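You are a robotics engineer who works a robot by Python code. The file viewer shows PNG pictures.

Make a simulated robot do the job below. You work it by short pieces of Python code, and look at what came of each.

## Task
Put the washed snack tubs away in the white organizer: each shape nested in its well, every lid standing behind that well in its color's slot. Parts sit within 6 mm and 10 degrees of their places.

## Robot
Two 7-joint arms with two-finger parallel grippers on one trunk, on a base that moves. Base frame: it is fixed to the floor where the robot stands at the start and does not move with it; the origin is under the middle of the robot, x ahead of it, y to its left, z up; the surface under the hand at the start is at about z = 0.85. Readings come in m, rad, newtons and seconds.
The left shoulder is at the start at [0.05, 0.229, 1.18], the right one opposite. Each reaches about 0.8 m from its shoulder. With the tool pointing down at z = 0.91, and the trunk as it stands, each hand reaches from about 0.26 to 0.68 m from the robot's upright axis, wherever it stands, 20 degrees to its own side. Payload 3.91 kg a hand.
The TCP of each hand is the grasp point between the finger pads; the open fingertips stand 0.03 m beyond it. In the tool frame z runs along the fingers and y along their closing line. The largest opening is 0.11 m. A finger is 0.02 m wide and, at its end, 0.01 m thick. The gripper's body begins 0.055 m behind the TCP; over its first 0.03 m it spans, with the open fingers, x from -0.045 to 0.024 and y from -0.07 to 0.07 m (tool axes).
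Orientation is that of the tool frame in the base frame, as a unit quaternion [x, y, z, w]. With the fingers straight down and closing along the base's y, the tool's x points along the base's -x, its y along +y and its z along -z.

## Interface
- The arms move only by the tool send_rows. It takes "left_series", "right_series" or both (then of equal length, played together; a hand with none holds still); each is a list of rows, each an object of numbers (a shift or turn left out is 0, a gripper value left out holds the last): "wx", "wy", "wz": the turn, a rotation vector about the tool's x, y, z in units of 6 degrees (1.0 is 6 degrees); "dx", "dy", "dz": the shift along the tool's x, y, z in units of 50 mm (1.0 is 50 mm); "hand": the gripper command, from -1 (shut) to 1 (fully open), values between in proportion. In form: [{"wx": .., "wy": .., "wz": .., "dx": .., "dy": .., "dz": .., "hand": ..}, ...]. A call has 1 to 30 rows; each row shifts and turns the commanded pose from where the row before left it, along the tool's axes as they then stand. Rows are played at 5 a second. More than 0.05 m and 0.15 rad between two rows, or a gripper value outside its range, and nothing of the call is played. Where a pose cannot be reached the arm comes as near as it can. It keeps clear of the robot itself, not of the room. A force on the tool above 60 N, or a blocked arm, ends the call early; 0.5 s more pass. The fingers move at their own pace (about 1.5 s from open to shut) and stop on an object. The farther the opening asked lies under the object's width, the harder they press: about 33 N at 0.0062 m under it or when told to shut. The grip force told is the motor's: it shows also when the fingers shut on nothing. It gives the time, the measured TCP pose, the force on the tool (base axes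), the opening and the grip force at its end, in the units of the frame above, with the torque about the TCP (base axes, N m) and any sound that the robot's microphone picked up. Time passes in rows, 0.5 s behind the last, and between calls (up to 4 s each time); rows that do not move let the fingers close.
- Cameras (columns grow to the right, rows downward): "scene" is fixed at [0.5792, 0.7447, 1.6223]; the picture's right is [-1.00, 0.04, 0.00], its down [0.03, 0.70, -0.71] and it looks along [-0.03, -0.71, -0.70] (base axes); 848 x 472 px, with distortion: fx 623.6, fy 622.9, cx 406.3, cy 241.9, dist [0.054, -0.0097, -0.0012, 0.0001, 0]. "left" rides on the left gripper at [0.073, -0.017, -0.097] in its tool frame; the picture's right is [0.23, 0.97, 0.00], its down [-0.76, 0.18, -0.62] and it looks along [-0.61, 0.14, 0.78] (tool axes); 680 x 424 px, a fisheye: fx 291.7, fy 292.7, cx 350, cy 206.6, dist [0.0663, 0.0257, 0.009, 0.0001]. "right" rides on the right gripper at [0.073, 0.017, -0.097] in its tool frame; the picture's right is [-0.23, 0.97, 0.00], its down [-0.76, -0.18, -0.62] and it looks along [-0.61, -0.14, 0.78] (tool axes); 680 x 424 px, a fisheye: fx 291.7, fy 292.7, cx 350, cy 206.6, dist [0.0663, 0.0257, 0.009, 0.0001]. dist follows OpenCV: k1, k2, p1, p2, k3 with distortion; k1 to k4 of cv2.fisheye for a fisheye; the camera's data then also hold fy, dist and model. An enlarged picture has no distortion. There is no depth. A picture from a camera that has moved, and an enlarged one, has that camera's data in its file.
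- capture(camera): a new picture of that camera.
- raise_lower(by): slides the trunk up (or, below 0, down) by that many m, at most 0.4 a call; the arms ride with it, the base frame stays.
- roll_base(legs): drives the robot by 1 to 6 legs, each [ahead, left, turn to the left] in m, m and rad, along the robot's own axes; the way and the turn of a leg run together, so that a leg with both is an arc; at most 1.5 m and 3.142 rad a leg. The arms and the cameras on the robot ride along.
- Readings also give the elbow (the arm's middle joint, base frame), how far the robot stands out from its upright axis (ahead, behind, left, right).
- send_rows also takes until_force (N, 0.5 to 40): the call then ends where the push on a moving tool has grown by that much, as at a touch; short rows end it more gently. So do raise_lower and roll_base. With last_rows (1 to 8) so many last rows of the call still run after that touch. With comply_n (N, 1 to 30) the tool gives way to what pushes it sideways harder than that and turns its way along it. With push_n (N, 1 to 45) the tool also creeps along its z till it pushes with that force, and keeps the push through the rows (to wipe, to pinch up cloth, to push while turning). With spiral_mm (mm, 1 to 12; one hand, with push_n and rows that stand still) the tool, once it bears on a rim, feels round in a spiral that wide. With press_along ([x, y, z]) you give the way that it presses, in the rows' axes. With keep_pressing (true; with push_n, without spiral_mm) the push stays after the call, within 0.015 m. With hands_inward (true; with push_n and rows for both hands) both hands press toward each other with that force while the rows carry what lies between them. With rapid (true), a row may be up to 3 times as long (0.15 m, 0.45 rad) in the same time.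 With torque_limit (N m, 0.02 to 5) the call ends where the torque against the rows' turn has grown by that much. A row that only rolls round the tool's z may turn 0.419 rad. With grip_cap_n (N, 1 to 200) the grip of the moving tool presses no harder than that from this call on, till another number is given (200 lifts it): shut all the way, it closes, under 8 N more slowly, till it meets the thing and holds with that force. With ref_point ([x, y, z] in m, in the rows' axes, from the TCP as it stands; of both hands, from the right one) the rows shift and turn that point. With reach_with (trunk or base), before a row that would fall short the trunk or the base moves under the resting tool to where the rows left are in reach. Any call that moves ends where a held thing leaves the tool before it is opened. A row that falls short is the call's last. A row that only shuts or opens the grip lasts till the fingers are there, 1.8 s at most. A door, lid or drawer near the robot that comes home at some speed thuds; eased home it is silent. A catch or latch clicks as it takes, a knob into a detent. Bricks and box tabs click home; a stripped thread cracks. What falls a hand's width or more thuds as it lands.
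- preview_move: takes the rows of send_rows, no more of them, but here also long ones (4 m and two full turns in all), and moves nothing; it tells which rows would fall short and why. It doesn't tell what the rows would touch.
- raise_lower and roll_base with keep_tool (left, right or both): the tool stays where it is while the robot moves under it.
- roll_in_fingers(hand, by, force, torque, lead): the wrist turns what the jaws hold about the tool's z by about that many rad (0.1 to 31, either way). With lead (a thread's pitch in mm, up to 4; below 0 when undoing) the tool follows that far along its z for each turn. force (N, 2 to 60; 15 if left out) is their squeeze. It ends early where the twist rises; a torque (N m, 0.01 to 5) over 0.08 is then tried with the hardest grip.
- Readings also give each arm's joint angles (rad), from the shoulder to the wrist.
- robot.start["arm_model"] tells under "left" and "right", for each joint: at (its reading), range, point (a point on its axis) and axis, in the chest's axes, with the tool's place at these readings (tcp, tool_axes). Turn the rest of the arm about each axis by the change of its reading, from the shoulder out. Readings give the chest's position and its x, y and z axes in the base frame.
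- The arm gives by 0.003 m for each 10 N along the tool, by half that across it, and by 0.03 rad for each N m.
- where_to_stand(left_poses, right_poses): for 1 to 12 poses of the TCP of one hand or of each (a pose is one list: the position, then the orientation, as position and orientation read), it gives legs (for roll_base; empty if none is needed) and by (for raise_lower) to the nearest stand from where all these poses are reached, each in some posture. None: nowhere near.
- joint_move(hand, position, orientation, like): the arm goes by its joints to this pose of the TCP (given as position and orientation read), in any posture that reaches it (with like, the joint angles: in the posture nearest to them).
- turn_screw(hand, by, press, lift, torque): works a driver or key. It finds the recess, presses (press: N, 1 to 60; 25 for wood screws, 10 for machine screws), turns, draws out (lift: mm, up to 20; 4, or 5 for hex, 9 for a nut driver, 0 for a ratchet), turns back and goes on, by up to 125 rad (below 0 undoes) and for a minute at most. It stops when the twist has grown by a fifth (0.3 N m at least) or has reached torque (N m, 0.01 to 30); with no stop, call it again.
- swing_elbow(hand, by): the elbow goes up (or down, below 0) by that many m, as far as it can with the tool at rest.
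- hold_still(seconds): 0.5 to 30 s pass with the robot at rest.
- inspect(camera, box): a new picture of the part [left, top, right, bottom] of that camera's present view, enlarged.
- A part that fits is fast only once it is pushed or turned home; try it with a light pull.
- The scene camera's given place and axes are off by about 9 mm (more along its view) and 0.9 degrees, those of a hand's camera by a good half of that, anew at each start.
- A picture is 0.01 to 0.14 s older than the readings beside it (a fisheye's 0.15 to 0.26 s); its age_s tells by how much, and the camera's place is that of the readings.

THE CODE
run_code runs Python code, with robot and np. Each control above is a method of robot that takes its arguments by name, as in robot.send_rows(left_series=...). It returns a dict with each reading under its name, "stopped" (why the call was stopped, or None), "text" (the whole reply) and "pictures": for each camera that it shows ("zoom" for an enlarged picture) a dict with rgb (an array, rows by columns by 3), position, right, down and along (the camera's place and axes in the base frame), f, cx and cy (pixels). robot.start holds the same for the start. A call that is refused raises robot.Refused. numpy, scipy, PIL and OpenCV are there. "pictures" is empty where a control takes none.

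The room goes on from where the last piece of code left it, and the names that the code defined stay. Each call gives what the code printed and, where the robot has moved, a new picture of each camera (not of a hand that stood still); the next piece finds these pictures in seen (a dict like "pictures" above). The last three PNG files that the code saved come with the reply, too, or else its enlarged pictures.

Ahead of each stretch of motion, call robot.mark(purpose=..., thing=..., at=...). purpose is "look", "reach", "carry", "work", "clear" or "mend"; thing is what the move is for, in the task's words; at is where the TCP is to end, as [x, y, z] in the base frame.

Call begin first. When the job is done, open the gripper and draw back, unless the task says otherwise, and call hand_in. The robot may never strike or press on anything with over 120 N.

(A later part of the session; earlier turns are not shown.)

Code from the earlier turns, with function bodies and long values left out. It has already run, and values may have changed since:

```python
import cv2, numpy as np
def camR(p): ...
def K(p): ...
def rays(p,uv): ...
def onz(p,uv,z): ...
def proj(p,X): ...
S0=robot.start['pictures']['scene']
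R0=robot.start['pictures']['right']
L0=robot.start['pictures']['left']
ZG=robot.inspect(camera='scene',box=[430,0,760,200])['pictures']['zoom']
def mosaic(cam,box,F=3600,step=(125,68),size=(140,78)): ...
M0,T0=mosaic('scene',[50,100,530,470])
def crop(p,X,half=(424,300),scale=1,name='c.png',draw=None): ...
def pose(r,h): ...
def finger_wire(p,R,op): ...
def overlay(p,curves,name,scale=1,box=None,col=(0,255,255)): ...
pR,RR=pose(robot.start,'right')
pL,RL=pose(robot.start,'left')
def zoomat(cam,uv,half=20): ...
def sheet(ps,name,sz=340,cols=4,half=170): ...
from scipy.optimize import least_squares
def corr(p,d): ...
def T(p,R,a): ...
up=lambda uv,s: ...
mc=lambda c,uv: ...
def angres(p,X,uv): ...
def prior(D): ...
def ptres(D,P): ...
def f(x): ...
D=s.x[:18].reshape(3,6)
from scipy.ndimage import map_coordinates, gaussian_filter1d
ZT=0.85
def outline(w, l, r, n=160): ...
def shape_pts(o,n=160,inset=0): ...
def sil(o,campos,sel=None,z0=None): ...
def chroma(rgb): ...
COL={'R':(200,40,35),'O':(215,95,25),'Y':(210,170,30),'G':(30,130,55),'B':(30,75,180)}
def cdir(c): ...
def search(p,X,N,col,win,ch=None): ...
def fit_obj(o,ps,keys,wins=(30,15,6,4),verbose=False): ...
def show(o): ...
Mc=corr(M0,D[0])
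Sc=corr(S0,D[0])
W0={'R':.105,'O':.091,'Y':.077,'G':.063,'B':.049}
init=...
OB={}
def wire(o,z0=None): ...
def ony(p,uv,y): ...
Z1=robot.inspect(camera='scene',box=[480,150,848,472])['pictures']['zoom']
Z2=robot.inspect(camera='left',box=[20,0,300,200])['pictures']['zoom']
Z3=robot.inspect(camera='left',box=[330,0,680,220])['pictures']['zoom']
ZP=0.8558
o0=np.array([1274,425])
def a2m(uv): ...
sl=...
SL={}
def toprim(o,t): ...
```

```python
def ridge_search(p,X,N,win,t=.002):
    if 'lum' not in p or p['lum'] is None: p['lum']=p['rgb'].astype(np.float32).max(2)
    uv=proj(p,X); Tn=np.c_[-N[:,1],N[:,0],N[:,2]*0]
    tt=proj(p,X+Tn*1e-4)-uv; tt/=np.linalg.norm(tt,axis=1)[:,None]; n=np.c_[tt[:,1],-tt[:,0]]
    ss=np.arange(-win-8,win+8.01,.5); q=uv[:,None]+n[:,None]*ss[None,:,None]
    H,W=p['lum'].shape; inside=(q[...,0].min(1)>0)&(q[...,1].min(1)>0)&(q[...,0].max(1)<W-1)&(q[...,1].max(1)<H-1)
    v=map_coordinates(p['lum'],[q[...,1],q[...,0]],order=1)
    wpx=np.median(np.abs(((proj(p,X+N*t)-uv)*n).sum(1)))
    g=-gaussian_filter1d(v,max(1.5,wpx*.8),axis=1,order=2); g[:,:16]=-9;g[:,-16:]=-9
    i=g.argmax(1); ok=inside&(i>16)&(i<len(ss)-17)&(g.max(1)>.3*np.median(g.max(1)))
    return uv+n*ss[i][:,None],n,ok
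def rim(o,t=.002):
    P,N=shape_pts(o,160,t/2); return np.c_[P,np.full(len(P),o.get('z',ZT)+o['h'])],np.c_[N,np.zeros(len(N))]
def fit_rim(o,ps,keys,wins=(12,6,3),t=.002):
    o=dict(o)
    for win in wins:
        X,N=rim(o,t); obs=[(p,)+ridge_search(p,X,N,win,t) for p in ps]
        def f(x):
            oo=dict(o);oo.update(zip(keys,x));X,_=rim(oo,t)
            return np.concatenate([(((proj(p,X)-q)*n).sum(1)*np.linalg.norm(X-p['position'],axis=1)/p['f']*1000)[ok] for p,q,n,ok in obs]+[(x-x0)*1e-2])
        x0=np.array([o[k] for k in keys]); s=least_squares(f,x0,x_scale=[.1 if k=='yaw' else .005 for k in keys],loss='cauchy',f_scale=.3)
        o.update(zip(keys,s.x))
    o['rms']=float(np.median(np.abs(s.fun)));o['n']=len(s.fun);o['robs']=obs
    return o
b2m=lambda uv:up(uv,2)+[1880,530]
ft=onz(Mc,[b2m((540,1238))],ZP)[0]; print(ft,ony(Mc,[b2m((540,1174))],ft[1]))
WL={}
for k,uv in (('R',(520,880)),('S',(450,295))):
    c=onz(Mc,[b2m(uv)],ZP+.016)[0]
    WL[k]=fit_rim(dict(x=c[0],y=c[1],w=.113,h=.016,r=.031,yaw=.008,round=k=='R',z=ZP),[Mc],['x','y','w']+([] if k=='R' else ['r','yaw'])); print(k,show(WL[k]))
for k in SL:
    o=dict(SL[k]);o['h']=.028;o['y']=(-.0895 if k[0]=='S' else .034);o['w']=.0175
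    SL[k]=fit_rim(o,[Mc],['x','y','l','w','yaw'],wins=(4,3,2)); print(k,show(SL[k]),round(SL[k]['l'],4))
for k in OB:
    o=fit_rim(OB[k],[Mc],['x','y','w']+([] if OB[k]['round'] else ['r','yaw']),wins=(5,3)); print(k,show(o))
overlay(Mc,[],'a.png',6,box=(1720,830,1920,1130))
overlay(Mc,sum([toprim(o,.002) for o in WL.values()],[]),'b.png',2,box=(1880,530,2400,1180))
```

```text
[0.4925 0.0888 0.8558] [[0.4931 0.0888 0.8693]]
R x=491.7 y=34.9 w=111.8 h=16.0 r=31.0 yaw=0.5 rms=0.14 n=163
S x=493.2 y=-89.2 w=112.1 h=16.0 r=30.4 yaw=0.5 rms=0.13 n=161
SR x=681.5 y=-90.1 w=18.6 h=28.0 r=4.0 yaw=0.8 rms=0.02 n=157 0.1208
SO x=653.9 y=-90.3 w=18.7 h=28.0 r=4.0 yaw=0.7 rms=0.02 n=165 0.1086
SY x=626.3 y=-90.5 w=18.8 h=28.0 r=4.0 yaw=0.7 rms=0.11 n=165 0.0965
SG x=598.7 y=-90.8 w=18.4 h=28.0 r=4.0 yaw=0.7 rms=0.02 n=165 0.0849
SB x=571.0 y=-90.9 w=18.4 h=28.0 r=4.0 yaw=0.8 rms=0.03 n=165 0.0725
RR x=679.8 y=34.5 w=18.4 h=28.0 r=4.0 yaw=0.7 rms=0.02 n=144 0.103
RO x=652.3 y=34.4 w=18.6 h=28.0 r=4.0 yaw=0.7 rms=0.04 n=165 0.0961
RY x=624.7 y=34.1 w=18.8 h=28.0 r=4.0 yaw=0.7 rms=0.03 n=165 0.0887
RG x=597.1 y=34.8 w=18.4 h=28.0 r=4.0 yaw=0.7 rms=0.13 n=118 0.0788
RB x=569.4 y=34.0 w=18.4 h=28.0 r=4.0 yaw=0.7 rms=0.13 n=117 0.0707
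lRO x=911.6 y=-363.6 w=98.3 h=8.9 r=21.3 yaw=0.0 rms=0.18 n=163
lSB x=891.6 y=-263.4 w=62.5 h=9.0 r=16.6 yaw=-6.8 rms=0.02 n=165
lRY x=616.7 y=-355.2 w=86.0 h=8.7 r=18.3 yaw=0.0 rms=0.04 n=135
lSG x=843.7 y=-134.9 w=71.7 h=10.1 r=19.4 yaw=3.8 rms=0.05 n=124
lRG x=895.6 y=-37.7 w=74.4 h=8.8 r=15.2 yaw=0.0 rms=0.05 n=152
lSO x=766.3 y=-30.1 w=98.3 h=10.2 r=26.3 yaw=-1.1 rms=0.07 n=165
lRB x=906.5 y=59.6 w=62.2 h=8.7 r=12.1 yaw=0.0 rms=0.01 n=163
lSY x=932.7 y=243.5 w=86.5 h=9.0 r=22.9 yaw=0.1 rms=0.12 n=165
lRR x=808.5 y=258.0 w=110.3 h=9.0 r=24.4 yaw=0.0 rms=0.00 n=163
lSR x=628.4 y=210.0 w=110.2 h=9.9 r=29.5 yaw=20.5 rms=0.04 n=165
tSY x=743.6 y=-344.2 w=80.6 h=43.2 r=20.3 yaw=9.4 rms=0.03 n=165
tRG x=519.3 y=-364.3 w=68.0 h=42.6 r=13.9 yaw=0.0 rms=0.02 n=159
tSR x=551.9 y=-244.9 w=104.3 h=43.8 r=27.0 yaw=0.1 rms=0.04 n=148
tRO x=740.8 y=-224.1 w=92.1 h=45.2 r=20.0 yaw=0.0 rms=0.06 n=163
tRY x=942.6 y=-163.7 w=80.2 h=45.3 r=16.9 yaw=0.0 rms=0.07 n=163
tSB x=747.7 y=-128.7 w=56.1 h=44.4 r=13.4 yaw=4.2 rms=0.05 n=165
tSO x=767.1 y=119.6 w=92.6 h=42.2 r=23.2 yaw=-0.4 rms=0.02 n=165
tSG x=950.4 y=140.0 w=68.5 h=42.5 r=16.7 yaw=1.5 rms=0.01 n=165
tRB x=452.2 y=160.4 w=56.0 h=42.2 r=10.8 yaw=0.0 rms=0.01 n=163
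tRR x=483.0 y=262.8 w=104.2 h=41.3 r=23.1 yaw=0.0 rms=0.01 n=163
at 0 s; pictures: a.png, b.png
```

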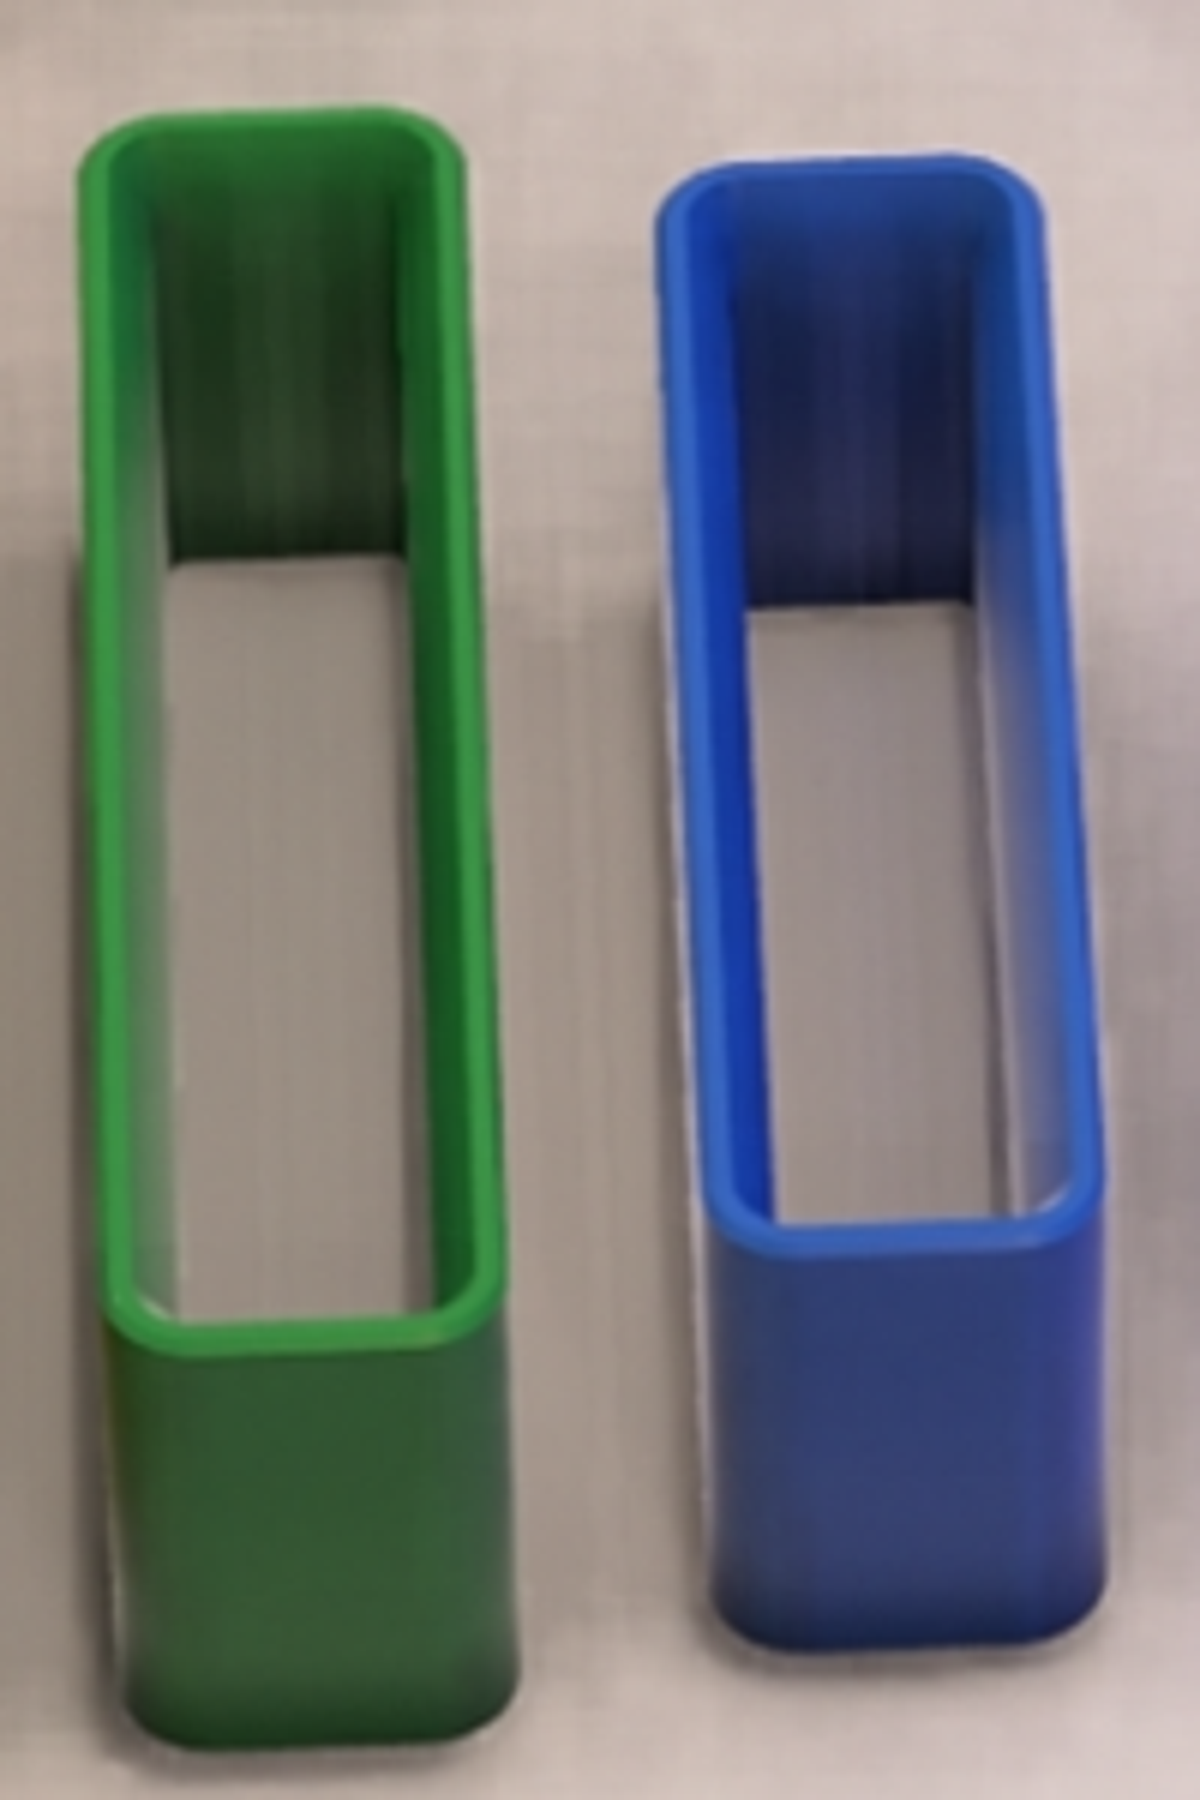

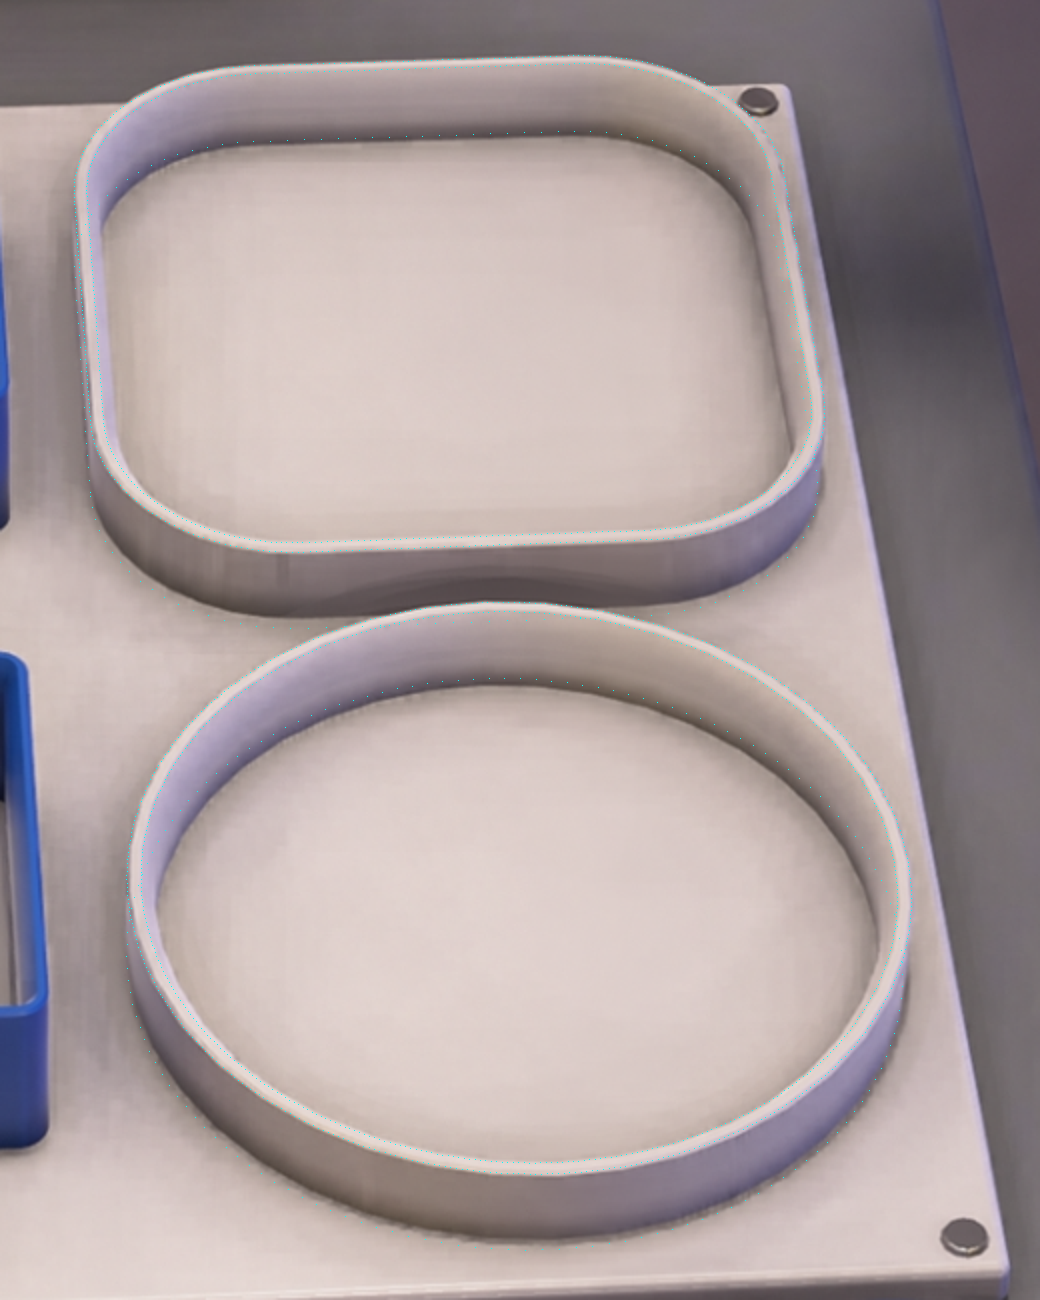

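```python
AM=robot.start['arm_model']
def rodr(a,t):
    x,y,z=a;c=np.cos(t);s=np.sin(t);C=1-c
    return np.array([[c+x*x*C,x*y*C-z*s,x*z*C+y*s],[y*x*C+z*s,c+y*y*C,y*z*C-x*s],[z*x*C-y*s,z*y*C+x*s,c+z*z*C]])
ARM={}
for h in('left','right'):
    m=AM[h];ax=np.array(m['axis']);ax/=np.linalg.norm(ax,axis=1)[:,None]
    Rt=np.array(m['tool_axes']).T;U,_,Vt=np.linalg.svd(Rt)
    ARM[h]=dict(at=np.array(m['at']),rng=np.array(m['range']),pt=np.array(m['point']),ax=ax,tcp=np.array(m['tcp']),Rt=U@Vt)
def fk(h,q):
    m=ARM[h];R=np.eye(3);t=np.zeros(3);P=[];A=[]
    for i in range(7):
        P.append(R@m['pt'][i]+t);A.append(R@m['ax'][i])
        Ri=rodr(m['ax'][i],q[i]-m['at'][i]);t=t+R@(m['pt'][i]-Ri@m['pt'][i]);R=R@Ri
    return R@m['tcp']+t,R@m['Rt'],np.array(P),np.array(A)
def rv(R): return cv2.Rodrigues(R)[0].ravel()
def jac(h,q):
    p,R,P,A=fk(h,q);return p,R,P,A,np.r_[np.cross(A,p-P).T,A.T]
def ik(h,p,R,q0,it=60):
    q=np.array(q0,float);rg=ARM[h]['rng']
    for _ in range(it):
        pp,RRr,P,A,J=jac(h,q);e=np.r_[p-pp,.3*rv(R@RRr.T)];J=J.copy();J[3:]*=.3
        if np.linalg.norm(e)<1e-5:break
        free=np.ones(7,bool)
        for _2 in range(2):
            Jf=J*free;dq=Jf.T@np.linalg.solve(Jf@Jf.T+1e-4*np.eye(6),e)
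            bad=((q<=rg[:,0]+1e-6)&(dq<0))|((q>=rg[:,1]-1e-6)&(dq>0))
            if not bad.any():break
            free&=~bad
        n=np.abs(dq).max()
        if n>.3:dq*=.3/n
        q=np.clip(q+dq,rg[:,0],rg[:,1])
    return q,np.linalg.norm(e)
def toC(B,p,R):
    Rz=rodr([0,0,1],B[2]);return Rz.T@(np.array(p)-[B[0],B[1],B[3]]),Rz.T@R
def fromC(B,p): return rodr([0,0,1],B[2])@p+[B[0],B[1],B[3]]
def manifold(h,B,p,R,seeds=6,rs=np.random.RandomState(0)):
    pc,Rc=toC(B,p,R);rg=ARM[h]['rng'];out=[]
    for s in range(seeds):
        q0=np.array([1.4,.6,-1.0,1.6,-1.,1.2,[-1.7,1.4,0,-2.8,2.8,0][s%6]])+(rs.randn(7)*.5 if s>4 else 0)
        q,e=ik(h,pc,Rc,np.clip(q0,rg[:,0],rg[:,1]))
        if e>1e-3 or any(np.abs(q-o).max()<.15 for o in out):continue
        out.append(q)
        for sg in(1,-1):
            qq=q.copy();prev=None
            for k in range(45):
                J=jac(h,qq)[4];n=np.linalg.svd(J)[2][-1]
                n=n*sg if prev is None else n*np.sign(n@prev)
                prev=n;q2=qq+.15*n
                if (q2<rg[:,0]).any() or (q2>rg[:,1]).any():break
                qq,e=ik(h,pc,Rc,q2,8)
                if e>1e-3:break
                out.append(qq)
    return np.array(out)
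def margin(h,q): rg=ARM[h]['rng'];return np.minimum(q-rg[:,0],rg[:,1]-q).min()
def elbow(h,B,q): return fromC(B,fk(h,q)[2][3])
RD=np.diag([-1.,1,-1])
def Rz(a): return rodr([0,0,1],np.radians(a))
def Ry(a): return rodr([0,1,0],np.radians(a))
def Rx(a): return rodr([1,0,0],np.radians(a))
def Rtool(az,tilt,roll=0):
    # tool leans so that it points toward azimuth az by tilt from straight down; roll 0: camera on the near (under) side
    return Rz(az)@Ry(-tilt)@RD@Rz(roll)
print(Rtool(0,30)[:,2],fk('left',robot.start['left_joint angles'])[0])
for h in ('left','right'):
    P=ARM[h]['pt'];print(np.linalg.norm(P[3]-P[1]),np.linalg.norm(P[5]-P[3]))
def summary(h,B,tip,R,name=''):
    Q=manifold(h,B,np.array(tip)-.03*R[:,2],R)
    if not len(Q): print(f'{name:14s}',h,'NONE');return None
    E=np.array([elbow(h,B,q) for q in Q]);mg=np.array([margin(h,q) for q in Q])
    ok=(E[:,1]>-.35)&(E[:,2]>.95)
    if not ok.any(): print(f'{name:14s}',h,'elbow bad',E[:,1].max());return None
    i=np.argmax(np.where(ok,mg,-9));print(f'{name:14s}',h,f'mg {mg[i]:.2f}',Q[i].round(2),E[i].round(2),'ey',E[:,1].min().round(2),E[:,1].max().round(2));return Q[i]
B=[.23,.06,0,1.18]
O=lambda k,z:[OB[k]['x'],OB[k]['y'],z]
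import time;t0=time.time()
summary('right',B,O('lRO',.856),Rtool(-55,30),'lRO')
summary('right',B,O('lSB',.856),Rtool(-7,30),'lSB')
summary('right',B,O('lRY',.856),Rtool(-90,30),'lRY')
summary('right',B,O('lSG',.856),Rtool(4,30),'lSG')
summary('right',B,O('lRG',.856),Rtool(0,30),'lRG')
summary('left',B,O('lRG',.856),Rtool(-40,30),'lRG')
summary('left',B,O('lSO',.856),Rtool(-91,30),'lSO')
summary('left',B,O('lSY',.856),Rtool(0,30),'lSY')
summary('left',B,O('lRB',.856),Rtool(-20,30),'lRB')
for k,h in(('tSY','right'),('tRG','right'),('tSR','right'),('tRO','right'),('tRY','right'),('tSB','right'),('tSO','left'),('tSG','left'),('tRB','left'),('tRR','left')):
    summary(h,B,O(k,.88),Rtool(0,0),k)
summary('right',B,O('tRY',.88),Rtool(0,25),'tRY t');summary('left',B,O('tSG',.88),Rtool(0,25),'tSG t')
for h in('left','right'):
    for k in('SB','RB','SO','RO'): summary(h,B,[SL[k]['x'],SL[k]['y'],.9],Rtool(0,60,180),'slot'+k)
    for k in 'SR':
        summary(h,B,[WL[k]['x'],WL[k]['y'],.9],Rtool(0,0),'well'+k);summary(h,B,[WL[k]['x'],WL[k]['y'],.9],Rtool(0,25),'well t'+k)
for k in('SR','RR'):
    for ro in(90,-90): summary('left',B,[SL[k]['x'],SL[k]['y'],.965],Rtool(0,90,ro),'slot'+k+str(ro))
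print(time.time()-t0)
```

```text
[ 0.5    0.    -0.866] [0.2485 0.147  0.0264]
0.3106470022388756 0.3007538860929315
0.3106347372719284 0.3007017791766454
lRO            right mg 0.58 [ 1.03  0.18  0.01  0.62 -0.3  -1.29  0.84] [ 0.55 -0.23  1.04] ey -0.29 -0.15
lSB            right mg 0.43 [ 0.99  0.67 -0.97  1.2  -2.33  1.14 -2.57] [ 0.5  -0.35  1.05] ey -0.36 -0.27
lRY            right elbow bad -0.41711270392328187
lSG            right mg 0.73 [ 1.46  0.67 -1.83  1.5  -2.11  0.9  -2.12] [ 0.53 -0.35  1.15] ey -0.35 -0.25
lRG            right mg 0.70 [ 1.34  0.3  -1.62  1.11 -2.16  1.04 -2.15] [ 0.57 -0.24  1.11] ey -0.24 -0.18
lRG            left mg 0.06 [ 1.12 -0.34 -0.51  0.42 -2.72  1.04  2.93] [0.55 0.18 1.07] ey 0.17 0.18
lSO            left mg 0.52 [ 1.3   0.12 -1.57  1.05 -1.43  1.01  2.36] [0.58 0.31 1.1 ] ey 0.18 0.31
lSY            left mg 0.64 [ 1.45  0.37 -1.85  0.95 -1.85  0.83 -2.37] [0.57 0.38 1.14] ey 0.32 0.39
lRB            left mg 0.45 [ 1.45  0.05 -1.88  0.84 -1.75  0.8  -2.54] [0.59 0.29 1.14] ey 0.24 0.29
tSY            right elbow bad -0.37403286667646674
tRG            right elbow bad -0.36691323532694
tSR            right elbow bad -0.40843625027046254
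tRO            right mg 0.13 [ 0.83  0.65 -0.66  1.51 -2.19  1.88 -2.65] [ 0.48 -0.35  1.02] ey -0.39 -0.32
tRY            right NONE
tSB            right mg 0.69 [ 1.61  0.62 -1.88  1.49 -1.52  1.29 -2.29] [ 0.54 -0.33  1.18] ey -0.34 -0.27
tSO            left mg 0.65 [ 1.58  0.25 -1.85  1.23 -1.47  1.31 -2.18] [0.59 0.35 1.18] ey 0.27 0.35
tSG            left NONE
tRB            left mg 0.01 [ 2.16  0.13 -2.43  2.5   1.35 -0.66  2.21] [0.54 0.32 1.34] ey 0.23 0.45
tRR            left NONE
tRY t          right mg 0.36 [ 1.51  0.36 -1.89  0.78 -1.58  0.9  -2.64] [ 0.58 -0.26  1.16] ey -0.26 -0.21
tSG t          left mg 0.36 [ 1.39 -0.04 -1.55  0.43 -1.9   1.04 -2.59] [0.58 0.26 1.13] ey 0.24 0.26
slotSB         left mg 0.01 [ 0.72 -0.26 -1.68  1.72 -0.33 -1.99 -1.6 ] [0.47 0.19 0.96] ey 0.15 0.19
slotRB         left mg 0.09 [ 1.6  -0.27 -2.24  2.16 -2.51  1.92  2.61] [0.57 0.19 1.18] ey 0.16 0.31
slotSO         left mg 0.20 [ 0.84 -0.2  -1.59  1.6  -0.21 -1.8  -1.6 ] [0.5  0.21 0.98] ey 0.16 0.21
slotRO         left mg 0.30 [ 1.61 -0.08 -2.21  2.03  0.5  -1.71 -0.76] [0.59 0.25 1.18] ey 0.16 0.33
wellS          left mg 0.18 [ 1.28 -0.22 -1.56  1.67 -1.85  1.67 -1.26] [0.57 0.2  1.09] ey 0.16 0.2
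well tS        left mg 0.08 [ 1.19 -0.32 -1.67  1.82  0.84 -1.91  2.05] [0.55 0.17 1.07] ey 0.15 0.17
wellR          left mg 0.40 [ 1.47  0.16 -1.7   2.11 -1.73  1.49 -1.18] [0.59 0.32 1.15] ey 0.16 0.32
well tR        left mg 0.24 [ 1.86 -0.16 -2.01  2.28  1.18 -1.36  2.51] [0.57 0.22 1.26] ey 0.15 0.28
slotSB         right NONE
slotRB         right mg 0.13 [ 1.73 -0.27 -2.37  2.31 -2.49  1.85  2.81] [ 0.57 -0.07  1.21] ey -0.25 -0.04
slotSO         right mg 0.13 [ 1.54  0.64 -2.32  2.39 -0.01 -1.6  -0.99] [ 0.54 -0.34  1.16] ey -0.39 -0.15
slotRO         right mg 0.29 [ 1.64  0.06 -2.28  2.17  0.41 -1.71 -0.73] [ 0.59 -0.17  1.19] ey -0.26 -0.04
wellS          right mg 0.03 [ 1.99  0.66 -2.28  2.48 -1.71  1.05 -1.4 ] [ 0.52 -0.35  1.27] ey -0.39 -0.28
well tS        right NONE
wellR          right mg 0.27 [ 1.43  0.34 -1.68  2.25 -1.77  1.53 -1.22] [ 0.58 -0.25  1.13] ey -0.26 -0.04
well tR        right mg 0.08 [ 1.26  0.2  -1.75  2.43 -2.3   1.91 -0.97] [ 0.57 -0.21  1.08] ey -0.21 -0.03
slotSR90       left mg 0.21 [ 0.76 -0.19 -1.62  1.51 -0.81 -1.7  -0.06] [0.49 0.21 0.96] ey 0.15 0.21
slotSR-90      left elbow bad 0.2089346040617853
slotRR90       left mg 0.26 [ 0.8   0.2  -1.67  1.94 -0.8  -1.75 -0.05] [0.5  0.33 0.96] ey 0.16 0.33
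slotRR-90      left mg 0.02 [ 1.76 -0.38 -2.49  1.94 -2.69  1.97  1.13] [0.56 0.16 1.22] ey 0.16 0.33
5.894993782043457
at 0 s; pictures: none, as the robot has not moved
```

```python
Lc=corr(L0,D[1]);Rc=corr(R0,D[2])
print('leg feet',onz(corr(Z2,D[1]),[(533,480),(535,491)],0),onz(corr(Z3,D[1]),[(57,505),(68,505),(83,492),(92,487)],0))
print('wall foot L cam',onz(corr(Z2,D[1]),[(497,280),(513,470),(522,560)],0))
z2=corr(Z2,D[1]);z3=corr(Z3,D[1])
def tri(obs):
    A=np.zeros((3,3));b=np.zeros(3)
    for p,uv in obs:
        d=rays(p,[uv])[0];M=np.eye(3)-np.outer(d,d);A+=M;b+=M@p['position']
    X=np.linalg.solve(A,b);return X,[float(np.linalg.norm(np.cross(X-p['position'],rays(p,[uv])[0]))) for p,uv in obs]
z1=corr(Z1,D[0])
print('right knee hub',tri([(z1,(437,291)),(z2,(582,370))]))
print('hip front',ony(z1,[(607,68)],-.08),ony(z1,[(640,160)],0.05),'chest',ony(corr(ZG,D[0]),[(562,340),(533,100)],0.),ony(corr(ZG,D[0]),[(562,340),(533,100)],-0.1))
for h in('left','right'):
    p,R,P,A=fk(h,np.zeros(7));print(h,p,R,P,A,sep='\n')
```

```text
leg feet [[ 0.4357 -0.3737  0.    ]
 [ 0.468  -0.3689  0.    ]] [[0.4331 0.3018 0.    ]
 [0.4231 0.3432 0.    ]
 [0.3668 0.384  0.    ]
 [0.3431 0.411  0.    ]]
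wall foot L cam [[ 0.0024 -0.4367  0.    ]
 [ 0.4217 -0.4381  0.    ]
 [ 0.725  -0.4336  0.    ]]
right knee hub (array([ 0.144 , -0.0986,  0.4482]), [0.0025977300376488696, 0.0025977300376488596])
hip front [[ 0.0356 -0.08    0.914 ]] [[0.0395 0.05   0.89  ]] chest [[0.1636 0.     1.0852]
 [0.227  0.     1.2442]] [[ 0.1073 -0.1     1.0128]
 [ 0.1793 -0.1     1.1934]]
left
[ 0.0499  0.229  -0.8001]
[[-1.      0.0001 -0.0002]
 [ 0.0001  1.     -0.0002]
 [ 0.0002 -0.0002 -1.    ]]
[[ 0.05    0.1646  0.    ]
 [ 0.05    0.229   0.    ]
 [ 0.05    0.229  -0.093 ]
 [ 0.0699  0.229  -0.31  ]
 [ 0.0499  0.229  -0.406 ]
 [ 0.0499  0.2289 -0.6101]
 [ 0.0499  0.2289 -0.6651]]
[[ 0.     -1.      0.    ]
 [ 1.      0.     -0.    ]
 [ 0.0001  0.      1.    ]
 [-0.     -1.      0.    ]
 [ 0.0001  0.0001  1.    ]
 [-0.0001 -1.      0.0001]
 [ 0.0002  0.0002  1.    ]]
right
[ 0.05  -0.229 -0.8  ]
[[-1.      0.     -0.    ]
 [ 0.      1.      0.0002]
 [ 0.      0.0002 -1.    ]]
[[ 0.05   -0.1646  0.    ]
 [ 0.05   -0.229   0.    ]
 [ 0.05   -0.2291 -0.093 ]
 [ 0.07   -0.229  -0.31  ]
 [ 0.05   -0.229  -0.406 ]
 [ 0.05   -0.229  -0.61  ]
 [ 0.05   -0.229  -0.665 ]]
[[ 0.     -1.      0.    ]
 [-1.      0.      0.    ]
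 [-0.      0.0001 -1.    ]
 [-0.0001 -1.     -0.0001]
 [-0.0001  0.0001 -1.    ]
 [ 0.     -1.     -0.0002]
 [-0.      0.0002 -1.    ]]
at 0 s; pictures: none, as the robot has not moved
```

```python
def aik(h,B,p,R,n=72):
    pc,Rc_=toC(B,p,R);sg=1 if h=='left' else -1;S=np.array([.05,sg*.229,0]);W=pc-.19*Rc_[:,2];d=W-S;L=np.linalg.norm(d)
    a=np.hypot(.02,.31);b=np.hypot(.02,.30);c=(L*L-a*a-b*b)/(2*a*b)
    if abs(c)>1: return np.zeros((0,7)),np.zeros((0,3))
    q4=np.arccos(c)+np.arctan2(.02,.31)+np.arctan2(.02,.30)
    R4=rodr([0,-1,0],q4);v=np.array([.02,0,-.31])+R4@[-.02,0,-.30];u=d/L;vn=v/np.linalg.norm(v)
    ax=np.cross(vn,u);s=np.linalg.norm(ax);Rr=rodr(ax/s,np.arctan2(s,vn@u))
    psi=np.linspace(0,2*np.pi,n,endpoint=False);Kx=np.array([[0,-u[2],u[1]],[u[2],0,-u[0]],[-u[1],u[0],0]])
    R3=(np.eye(3)+np.sin(psi)[:,None,None]*Kx+(1-np.cos(psi))[:,None,None]*(Kx@Kx))@Rr
    # R3=Ry(A)Rx(Bb)Rz(C)
    Bb=np.arcsin(np.clip(-R3[:,1,2],-1,1));A=np.arctan2(R3[:,0,2],R3[:,2,2]);C=np.arctan2(R3[:,1,0],R3[:,1,1])
    Rw=np.swapaxes(R3@R4,1,2)@(Rc_@RD)
    t=np.arccos(np.clip(Rw[:,2,2],-1,1));ph=np.arctan2(Rw[:,1,2],Rw[:,0,2]);ps=np.arctan2(Rw[:,2,1],-Rw[:,2,0])
    wr=lambda x:(x+np.pi)%(2*np.pi)-np.pi
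    E=(R3@np.array([.02,0,-.31])+S)@rodr([0,0,1],B[2]).T+[B[0],B[1],B[3]]
    Q=np.r_[np.c_[-A,sg*Bb,sg*C,np.full(n,q4),sg*ph,-t,sg*ps],np.c_[-A,sg*Bb,sg*C,np.full(n,q4),wr(sg*ph+np.pi),t,wr(sg*ps+np.pi)]]
    return Q,np.r_[E,E]
B0=[0,0,0,1.18]
Q,E=aik('right',B0,pR,RR,720);i=np.abs(Q-robot.start['right_joint angles']).sum(1).argmin();print(Q[i],E[i])
Q,E=aik('left',B0,pL,RL,720);i=np.abs(Q-robot.start['left_joint angles']).sum(1).argmin();print(Q[i],E[i])
RG=ARM['left']['rng']
def score(h,B,p,R,branch=0,ret=False):
    Q,E=aik(h,B,p,R)
    if not len(Q): return (-1,None,None) if ret else -1
    mg=np.minimum(Q-RG[:,0],RG[:,1]-Q);mg[:,3]=np.minimum(RG[3,1]-Q[:,3],(Q[:,3]-.35))
    mg=mg.min(1);mg=np.minimum(mg,(E[:,1]+.372)*8);mg=np.minimum(mg,(E[:,2]-.98)*8)
    Wc=toC(B,np.array(p)-.19*R[:,2],R)[0]
    if abs(Wc[1])<.22: mg=np.minimum(mg,(Wc[0]-.21)*8)
    if branch: mg=np.where(Q[:,5]*branch>0,mg,-1)
    i=mg.argmax();return (mg[i],Q[i],E[i]) if ret else mg[i]
tip=lambda P,R:np.array(P)-.03*R[:,2]
def lid_opts(k):
    o=OB[k];sl=SL[k[1:]];out=[]
    azs=range(-180,180,30) if o['round'] else [np.degrees(o['yaw'])+a for a in(0,90,180,-90)]
    if k=='lRO': azs=[-60,-90]
    if k=='lRY': azs=[-60,-90,-120]
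    if k=='lSO': azs=[-91,179]
    for al in(30,40,50):
        for ro in(0,180):
            if ro==0 and al>40: continue
            for az in azs:
                Rp=Rtool(az,al,ro);pp=tip([o['x'],o['y'],.857],Rp)
                if pp[1]-.19*Rp[1,2]<-.37: continue
                for paz in(0,180):
                    if ro==180 and al<40: continue
                    Rq=Rtool(paz,90-al,ro+180);out.append(((al,ro,round(az),paz),pp,Rp,tip([sl['x'],sl['y'],.90],Rq),Rq))
    return out
def tub_opts(k):
    o=OB[k];w=WL[k[1]];out=[]
    azs=[0,-45,-90,45,90] if o['round'] else [np.degrees(o['yaw'])+a for a in(0,90,-90)]
    if k=='tRG': azs=[-90]
    for al in(0,15,30):
        if k=='tRG' and al==0: continue
        for az in azs:
            Rp=Rtool(az,al);pp=tip([o['x'],o['y'],.885],Rp)
            if pp[1]-.19*Rp[1,2]<-.37: continue
            for paz in(0,90,-90,180):
                Rq=Rtool(paz,al);out.append(((al,0,round(az),paz),pp,Rp,tip([w['x'],w['y'],.90],Rq),Rq))
    return out
def red_opts(k):
    o=OB[k];sl=SL[k[1:]];out=[]
    azs=range(-180,180,45) if o['round'] else [np.degrees(o['yaw'])+a for a in(0,90,180,-90)]
    for az in azs:
        Rp=Rtool(az,0)
        for sgn in(1,-1):
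            pp=tip(np.array([o['x'],o['y'],.853])+sgn*.054*Rp[:,1],Rp)
            Rq=Rtool(0,90,90);Rq=Rq if Rq[2,1]*sgn>0 else Rtool(0,90,-90)
            out.append(((0,sgn,round(az),0),pp,Rp,tip([sl['x'],sl['y'],.965],Rq),Rq))
    return out
OPT={k:(red_opts(k) if k in('lRR','lSR') else lid_opts(k) if k[0]=='l' else tub_opts(k)) for k in OB}
def best(k,B,hands=('left','right'),cache=None):
    bs=(-1,None,None);cache={} if cache is None else cache
    def sc(h,p,R):
        key=(h,tuple(np.round(p,3)),tuple(np.round(R[:,1:].ravel(),2)))
        if key not in cache: cache[key]=score(h,B,p,R)
        return cache[key]
    for h in hands:
        for tag,pp,Rp,pq,Rq in OPT[k]:
            a=sc(h,pq,Rq)
            if a<=bs[0]:continue
            a=min(a,sc(h,pp,Rp))
            if a>bs[0]:bs=(a,h,tag)
    return bs
t0=time.time();res={}
keys=sorted(OB)
print('              ',' '.join(keys))
for bx in(.12,.16,.2,.24):
    for by in(.02,.08,.14):
        for hd in(0,-20):
            B=[bx,by,np.radians(hd),1.18];c={};r=[best(k,B,cache=c) for k in keys];res[(bx,by,hd)]=r
            print(f'{bx:.2f} {by:.2f} {hd:4d}',' '.join(f"{int(max(x[0],0)*100):2d}{x[1][0] if x[1] else '-'}" for x in r))
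print(time.time()-t0)
```

```text
[ 1.7088  0.5222 -1.2774  1.8217 -1.3556  1.8876 -1.7897] [ 0.3248 -0.367   1.224 ]
[ 2.3334  0.8166 -1.5013  2.2306 -0.7666  1.7159 -1.6436] [0.213  0.4413 1.3377]
               lRB lRG lRO lRR lRY lSB lSG lSO lSR lSY tRB tRG tRO tRR tRY tSB tSG tSO tSR tSY
0.12 0.02    0  0-  0r  0- 25l 27r 29r 28r  0- 31l  0- 50r  5r 45r 46l  0- 51r  0- 69l 17r 38r
0.12 0.02  -20 45l 40l  0- 27l 33l  0- 27l 58l 21l 54l 23r 20l 48l 27l  0- 62l  0l 70l 62l 35r
0.12 0.08    0  0- 22r  0- 22l 38r 29r 23r  0- 26r  0- 61r 17r 53r 46r  0- 46r  0- 50l 27r 50r
0.12 0.08  -20 44l 38l  0- 24l 46r  0-  0- 49l 24l 50l 41r  9r 49r 22l  0- 44r  0- 67l 43r 24r
0.12 0.14    0  0- 33r  0-  7l 41r 10r 29r  0- 40r  0- 51l 29r 62r 52r  0- 47r  0- 47r 39r 47r
0.12 0.14  -20 42l  0l  0- 21l 57r  0-  0- 30l 31l 36l 60r 25r 53r 33l  0- 45r  0- 72l 45r  0-
0.16 0.02    0 31l 48r  0- 32l 25r 26r 31r 21l 31l 33l 54r  4r 45r 33l  0- 43r  0- 55l 17l 25r
0.16 0.02  -20 50l 48l  0- 16l 39l  0- 46l 54l 11l 49l 25r 21l 54l 16l  0- 69l 51l 71l 62l 39r
0.16 0.08    0 27r 36r  0- 32l 28r 37r 31r  0- 28r 14l 49r 16r 57r 46r  0- 41r  0- 50l 27r 35r
0.16 0.08  -20 51l 48l  0- 13l 44r  0- 33r 49l 16l 45l 44r  0r 54r 10l  0- 57l 40l 58l 42l 39r
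0.16 0.14    0 38r 32r  0- 31l 34r 33r 30r 19r 32r  0l 49l 29r 53r 57r  0- 46r  0- 46r 38r 46r
0.16 0.14  -20 50l 44l  0- 10l 55r  0- 36r 36l 21l 33l 50r 15r 50r 29r  0- 51r 17l 62l 46r 38r
0.20 0.02    0 46l 41l  5r 23l 16r 18r 26r 33l 21l 31l 33r  4r 44r 25r 25r 44r  0l 51l 18l 18r
0.20 0.02  -20 57l 53l  0-  5l 41l 29r 52l 50l  3l 47l 13r 19l 45l  6l  0- 71l 71l 71l 60l 39r
0.20 0.08    0 46r 41r  0r 21l 25r 29r 34r 18r 25r 13l 33l 17r 46r 44r 27r 34r  0- 49l 28r 28r
0.20 0.08  -20 57l 54l  0-  3l 36r 28r 31r 43l  6l 40l 29r  0l 47r 12r  0- 58l 58l 58l 41l 49r
0.20 0.14    0 45r 40r  0- 20l 27r 37r 36r 23r 26r  0l 33l 30r 50r 46r 20r 41r  0- 41r 39r 41r
0.20 0.14  -20 58l 53l  0-  2l 43r  9r 30r 32l 12l 28l 39r 12r 58r 31r  0- 52l 54l 54l 35r 47r
0.24 0.02    0 53l 50l 44r  7l  3r 16r 34r 30l  9l 26l  1l  4r 39r 22r 61r 34l 34l 34l 18l 17r
0.24 0.02  -20 61l 57l  0-  0l 42l 25r 59l 50l  0l 55l  0l 16l 38l  0l 23l 66l 66l 66l 56l 22r
0.24 0.08    0 52r 48r 39r  7l 14r 26r 33r 22r  9l 11l  1l 19r 45r 26r 55r 26r 34l 34l 26r 26r
0.24 0.08  -20 64l 59l  0-  0l 27r 38r 50l 40l  0l 46l  0l  0l 47r  0r  0- 57l 57l 57l 38l 36r
0.24 0.14    0 51r 45r 39r  7l 26r 39r 39r 28r 17r  0r  1l 24r 44r 26l 44r 31r  8r 31r 31r 31r
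0.24 0.14  -20 65l 59l  0-  0l 35r 35r 31r 27l 17r 23l 16l  8r 53r 11r  0- 51r 47l 47l 29r 52r
6.729984760284424
at 0 s; pictures: none, as the robot has not moved
```

```python
OPT0=dict(OPT)
OPT={k:[o for o in v if not(k[0]=='l' and o[0][3]==180)] for k,v in OPT0.items()}
t0=time.time();res={}
for bx in(.08,.12,.16,.2,.24):
    for by in(-.04,.02,.08,.14):
        for hd in(15,0,-15,-30):
            for tz in(1.10,1.18,1.27):
                B=[bx,by,np.radians(hd),tz];c={};res[(bx,by,hd,tz)]=[best(k,B,cache=c) for k in keys]
print(time.time()-t0)
SK=list(res);A=np.array([[x[0] for x in res[s]] for s in SK])
for j,k in enumerate(keys):
    i=np.argsort(-A[:,j])[:3];print(k,[(SK[a],round(A[a,j],2),res[SK[a]][j][1:]) for a in i])
print('                      ',' '.join(keys))
sc_=np.minimum(A,.3).clip(0).sum(1)
for i in np.argsort(-sc_)[:15]:
    print(f'{str(SK[i]):24s}',' '.join(f"{int(max(x[0],0)*100):2d}{x[1][0] if x[1] else '-'}" for x in res[SK[i]]))
```

```text
51.61538529396057
lRB [((0.16, 0.14, -15, 1.1), np.float64(0.47), ('left', (50, 180, -30, 0))), ((0.08, 0.14, -30, 1.18), np.float64(0.44), ('left', (50, 180, -30, 0))), ((0.16, 0.14, -15, 1.18), np.float64(0.43), ('left', (50, 180, -30, 0)))]
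lRG [((0.12, -0.04, 15, 1.18), np.float64(0.54), ('right', (50, 180, 30, 0))), ((0.12, -0.04, 15, 1.1), np.float64(0.52), ('right', (50, 180, 0, 0))), ((0.16, -0.04, 15, 1.18), np.float64(0.49), ('right', (50, 180, 0, 0)))]
lRO [((0.24, 0.02, 0, 1.18), np.float64(0.44), ('right', (50, 180, -60, 0))), ((0.24, -0.04, 15, 1.27), np.float64(0.43), ('right', (50, 180, -60, 0))), ((0.24, 0.02, 15, 1.27), np.float64(0.4), ('right', (50, 180, -60, 0)))]
lRR [((0.08, -0.04, -30, 1.27), np.float64(0.55), ('left', (0, -1, -90, 0))), ((0.08, 0.02, -30, 1.27), np.float64(0.54), ('left', (0, -1, -90, 0))), ((0.12, -0.04, -30, 1.27), np.float64(0.53), ('left', (0, -1, -135, 0)))]
lRY [((0.12, 0.14, -15, 1.27), np.float64(0.7), ('right', (40, 0, -60, 0))), ((0.08, 0.14, 0, 1.27), np.float64(0.67), ('right', (40, 0, -60, 0))), ((0.08, 0.14, -15, 1.27), np.float64(0.65), ('right', (40, 0, -60, 0)))]
lSB [((0.12, -0.04, 15, 1.27), np.float64(0.35), ('right', (40, 0, -7, 0))), ((0.16, -0.04, -15, 1.1), np.float64(0.34), ('right', (50, 180, -7, 0))), ((0.16, -0.04, 0, 1.27), np.float64(0.31), ('right', (50, 180, -7, 0)))]
lSG [((0.08, 0.02, -30, 1.1), np.float64(0.5), ('left', (50, 180, 3, 0))), ((0.16, 0.08, -30, 1.1), np.float64(0.49), ('left', (50, 180, 3, 0))), ((0.12, 0.08, -30, 1.1), np.float64(0.49), ('left', (50, 180, 3, 0)))]
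lSO [((0.12, -0.04, -15, 1.1), np.float64(0.61), ('left', (50, 180, -91, 0))), ((0.12, 0.02, -15, 1.1), np.float64(0.6), ('left', (50, 180, -91, 0))), ((0.08, 0.08, -30, 1.1), np.float64(0.58), ('left', (50, 180, -91, 0)))]
lSR [((0.08, 0.14, 15, 1.27), np.float64(0.64), ('right', (0, -1, 21, 0))), ((0.12, 0.14, 15, 1.27), np.float64(0.6), ('right', (0, -1, 21, 0))), ((0.08, -0.04, -15, 1.27), np.float64(0.57), ('left', (0, 1, 21, 0)))]
lSY [((0.08, 0.08, -30, 1.18), np.float64(0.58), ('left', (50, 180, 0, 0))), ((0.12, 0.02, -15, 1.1), np.float64(0.58), ('left', (50, 180, 0, 0))), ((0.08, 0.14, -30, 1.18), np.float64(0.56), ('left', (50, 180, 0, 0)))]
tRB [((0.08, -0.04, 15, 1.27), np.float64(0.82), ('left', (30, 0, -90, -90))), ((0.08, 0.02, 15, 1.27), np.float64(0.7), ('right', (15, 0, 90, 180))), ((0.12, 0.02, 15, 1.27), np.float64(0.7), ('right', (15, 0, 90, 180)))]
tRG [((0.08, -0.04, -30, 1.27), np.float64(0.63), ('left', (30, 0, -90, 180))), ((0.12, -0.04, -30, 1.27), np.float64(0.6), ('left', (30, 0, -90, 180))), ((0.08, 0.14, -30, 1.18), np.float64(0.56), ('right', (30, 0, -90, 90)))]
tRO [((0.08, 0.14, 15, 1.27), np.float64(0.69), ('right', (15, 0, 0, 180))), ((0.12, 0.02, -30, 1.27), np.float64(0.68), ('left', (30, 0, -45, 180))), ((0.08, -0.04, -30, 1.27), np.float64(0.68), ('left', (30, 0, -45, 180)))]
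tRR [((0.08, -0.04, 15, 1.18), np.float64(0.82), ('left', (30, 0, -90, -90))), ((0.08, -0.04, 15, 1.27), np.float64(0.82), ('left', (30, 0, -90, -90))), ((0.12, -0.04, 15, 1.27), np.float64(0.78), ('left', (30, 0, -90, -90)))]
tRY [((0.24, -0.04, 15, 1.18), np.float64(0.63), ('right', (30, 0, -45, 180))), ((0.24, 0.02, 0, 1.18), np.float64(0.62), ('right', (30, 0, 0, 180))), ((0.24, -0.04, 15, 1.27), np.float64(0.61), ('right', (30, 0, 45, 180)))]
tSB [((0.2, 0.08, -30, 1.27), np.float64(0.77), ('left', (30, 0, -85, 180))), ((0.24, 0.08, -30, 1.27), np.float64(0.76), ('left', (30, 0, -85, 180))), ((0.2, 0.08, -30, 1.18), np.float64(0.76), ('left', (30, 0, -85, 180)))]
tSG [((0.2, 0.08, -30, 1.27), np.float64(0.77), ('left', (30, 0, 1, 180))), ((0.24, 0.08, -30, 1.27), np.float64(0.76), ('left', (30, 0, 1, 180))), ((0.2, 0.08, -30, 1.18), np.float64(0.76), ('left', (30, 0, 1, 180)))]
tSO [((0.08, 0.14, -30, 1.18), np.float64(0.79), ('left', (15, 0, -1, -90))), ((0.08, 0.14, -30, 1.27), np.float64(0.79), ('left', (30, 0, -1, -90))), ((0.08, 0.08, -15, 1.27), np.float64(0.79), ('left', (30, 0, -1, -90)))]
tSR [((0.16, 0.02, -30, 1.27), np.float64(0.75), ('left', (30, 0, -90, 180))), ((0.12, -0.04, -30, 1.27), np.float64(0.74), ('left', (30, 0, -90, 180))), ((0.12, 0.02, -30, 1.27), np.float64(0.73), ('left', (30, 0, -90, 180)))]
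tSY [((0.16, 0.14, 0, 1.27), np.float64(0.57), ('right', (30, 0, 10, 180))), ((0.12, 0.14, 15, 1.27), np.float64(0.57), ('right', (30, 0, 10, 180))), ((0.12, 0.08, 0, 1.27), np.float64(0.57), ('right', (30, 0, 10, 180)))]
                       lRB lRG lRO lRR lRY lSB lSG lSO lSR lSY tRB tRG tRO tRR tRY tSB tSG tSO tSR tSY
(0.2, 0.08, -15, 1.27)   17l 38l  0- 29l 39r  1r 34r 39l 32l 36l 33l 13r 52r 24l  0- 51l 34l 59l 28r 51r
(0.16, -0.04, -15, 1.27) 23l 28l  0- 48l 35l  0- 39l 50l 38l 50l 24l 27l 55l 45l  0- 71l  5l 71l 67l 37r
(0.12, 0.02, -30, 1.27)  25l 32l  0- 45l 38l  0- 31l 55l 35l 52l 25l 41l 67l 39l  0- 73l 20l 74l 73l  0-
(0.2, 0.02, -15, 1.27)    5l 26l  0- 29l 31r 14r 28r 50l 29l 45l 20l  5r 48r 26l  0- 62l 48l 62l 47l 48r
(0.16, 0.02, -30, 1.27)  12l 23l  0- 33l 30l  0- 42l 49l 27l 46l 17l 41l 54l 31l  0- 74l 60l 74l 74l 13r
(0.16, 0.08, 15, 1.27)   28r 34r  0-  0- 39r 21r 25r 35r 38r  0- 51l 36r 55r 68r 17r 36r  0- 36r 36r 36r
(0.16, 0.02, -15, 1.27)  35l 39l  0- 42l 37r  0- 23r 48l 37l 51l 35r  8r 52r 35l  0- 54l  0- 63l 47l 50r
(0.16, 0.08, -15, 1.1)   27l 33l  0- 11l 32r 22r 32r 42l 14l 40l 41r  0r 53r 18r  0- 52r 27l 62l 31l 39r
(0.2, 0.14, -15, 1.18)   30l 41l  0-  6l 39r 13r 23r 23l 22r 21l 44l 11r 61r 39r  0- 49r 40l 56l 31r 49r
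(0.2, 0.14, 0, 1.27)     14r 31r  0- 33l 38r 17r 28r 32r 49r  0l 33l 30r 64r 58r  0- 46r  0- 46r 38r 46r
(0.16, 0.08, -30, 1.27)  32l 37l  0- 29l 37r  0- 13l 53l 29l 49l 31l 24r 53l 19l  0- 75l 52l 75l 62l  0-
(0.2, -0.04, 0, 1.1)     14r 36r 32r 18l 18l  0r 24l 48l 12l 46l 33r  0l 37r 25l 27r 51l 27l 53l 38l  8r
(0.12, -0.04, -30, 1.27) 15l 21l  0- 53l 33l  0- 46l 55l 36l 51l 24l 59l 59l 42l  0- 73l 24l 73l 73l  0-
(0.16, 0.02, -15, 1.18)  17l 23l  0- 21l 33r  8r 33r 55l 15l 51l 33r  8l 48r 19l  0- 63l 32l 64l 50l 37r
(0.16, 0.08, -15, 1.27)  41l  9l  0- 37l 47r  0- 28r 35l 35l 41l 49r 15r 54r 34l  0- 54r  0- 63l 32r 54r
at 0 s; pictures: none, as the robot has not moved
```

```python
def boxsd(P,c,hs): 
    q=np.abs(P-np.array(c))-np.array(hs);return np.linalg.norm(np.maximum(q,0),axis=1)+np.minimum(q.max(1),0)
def capsd(P,a,b,r):
    a=np.array(a,float);b=np.array(b,float);t=np.clip((P-a)@(b-a)/max((b-a)@(b-a),1e-12),0,1);return np.linalg.norm(P-a-t[:,None]*(b-a),axis=1)-r
def cylsd(P,z0,z1,r):
    q=np.c_[np.hypot(P[:,0],P[:,1])-r,np.abs(P[:,2]-(z0+z1)/2)-abs(z1-z0)/2];return np.linalg.norm(np.maximum(q,0),axis=1)+np.minimum(q.max(1),0)
def hand_boxes(op):
    b={}
    for s in(1,-1):
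        b[f'tip{s}']=([0,s*(op/2+.005),.0175],[.01,.005,.0125]);b[f'fin{s}']=([0,s*(op/2+.0075),-.0175],[.011,.0075,.0225]);b[f'car{s}']=([0,s*(op/2+.0075),-.048],[.014,.0085,.009])
    b['rail']=([0,0,-.066],[.024,max(.055,op/2+.015),.011]);b['body']=([0,0,-.092],[.028,.04,.018]);b['side']=([-.035,0,-.09],[.011,.025,.024])
    return b
def hand_sd(h,P,p,R,op,tips=True):
    L=(P-p)@R;out={k:boxsd(L,*v) for k,v in hand_boxes(op).items() if tips or k[:3]!='tip'}
    cy=-.019 if h=='left' else .019
    out['cam']=capsd(L,[.081,cy,-.107],[.081,cy,-.107],.022);out['brk']=capsd(L,[.081,cy,-.107],[.03,0,-.128],.008)
    out['flange']=cylsd(L,-.11,-.19,.04);out['wrist']=capsd(L,[0,0,-.19],[0,0,-.19],.052)
    return {k:v.min() for k,v in out.items()}
def boxwire(c,hs,n=30):
    c=np.array(c);hs=np.array(hs);o=[]
    for a in range(3):
        for s1 in(1,-1):
            for s2 in(1,-1):
                v=np.zeros((n,3));v[:,a]=np.linspace(-1,1,n);v[:,(a+1)%3]=s1;v[:,(a+2)%3]=s2;o.append(c+v*hs)
    return np.vstack(o)
def ring(c,r,n=80):
    t=np.linspace(0,2*np.pi,n);z=0*t;return np.vstack([np.c_[np.cos(t),np.sin(t),z],np.c_[np.cos(t),z,np.sin(t)],np.c_[z,np.cos(t),np.sin(t)]])*r+c
def hand_wire(h,p,R,op):
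    w=[boxwire(*v) for v in hand_boxes(op).values()]+[ring([.081,-.019 if h=='left' else .019,-.107],.022),ring([0,0,-.11],.04)[:80],ring([0,0,-.19],.052)]
    return np.vstack(w)@R.T+p
zg=corr(ZG,D[0]);overlay(zg,[hand_wire('right',pR,RR,.11),hand_wire('left',pL,RL,.11)],'a.png',2)
```

```text
at 0 s; pictures: a.png
```

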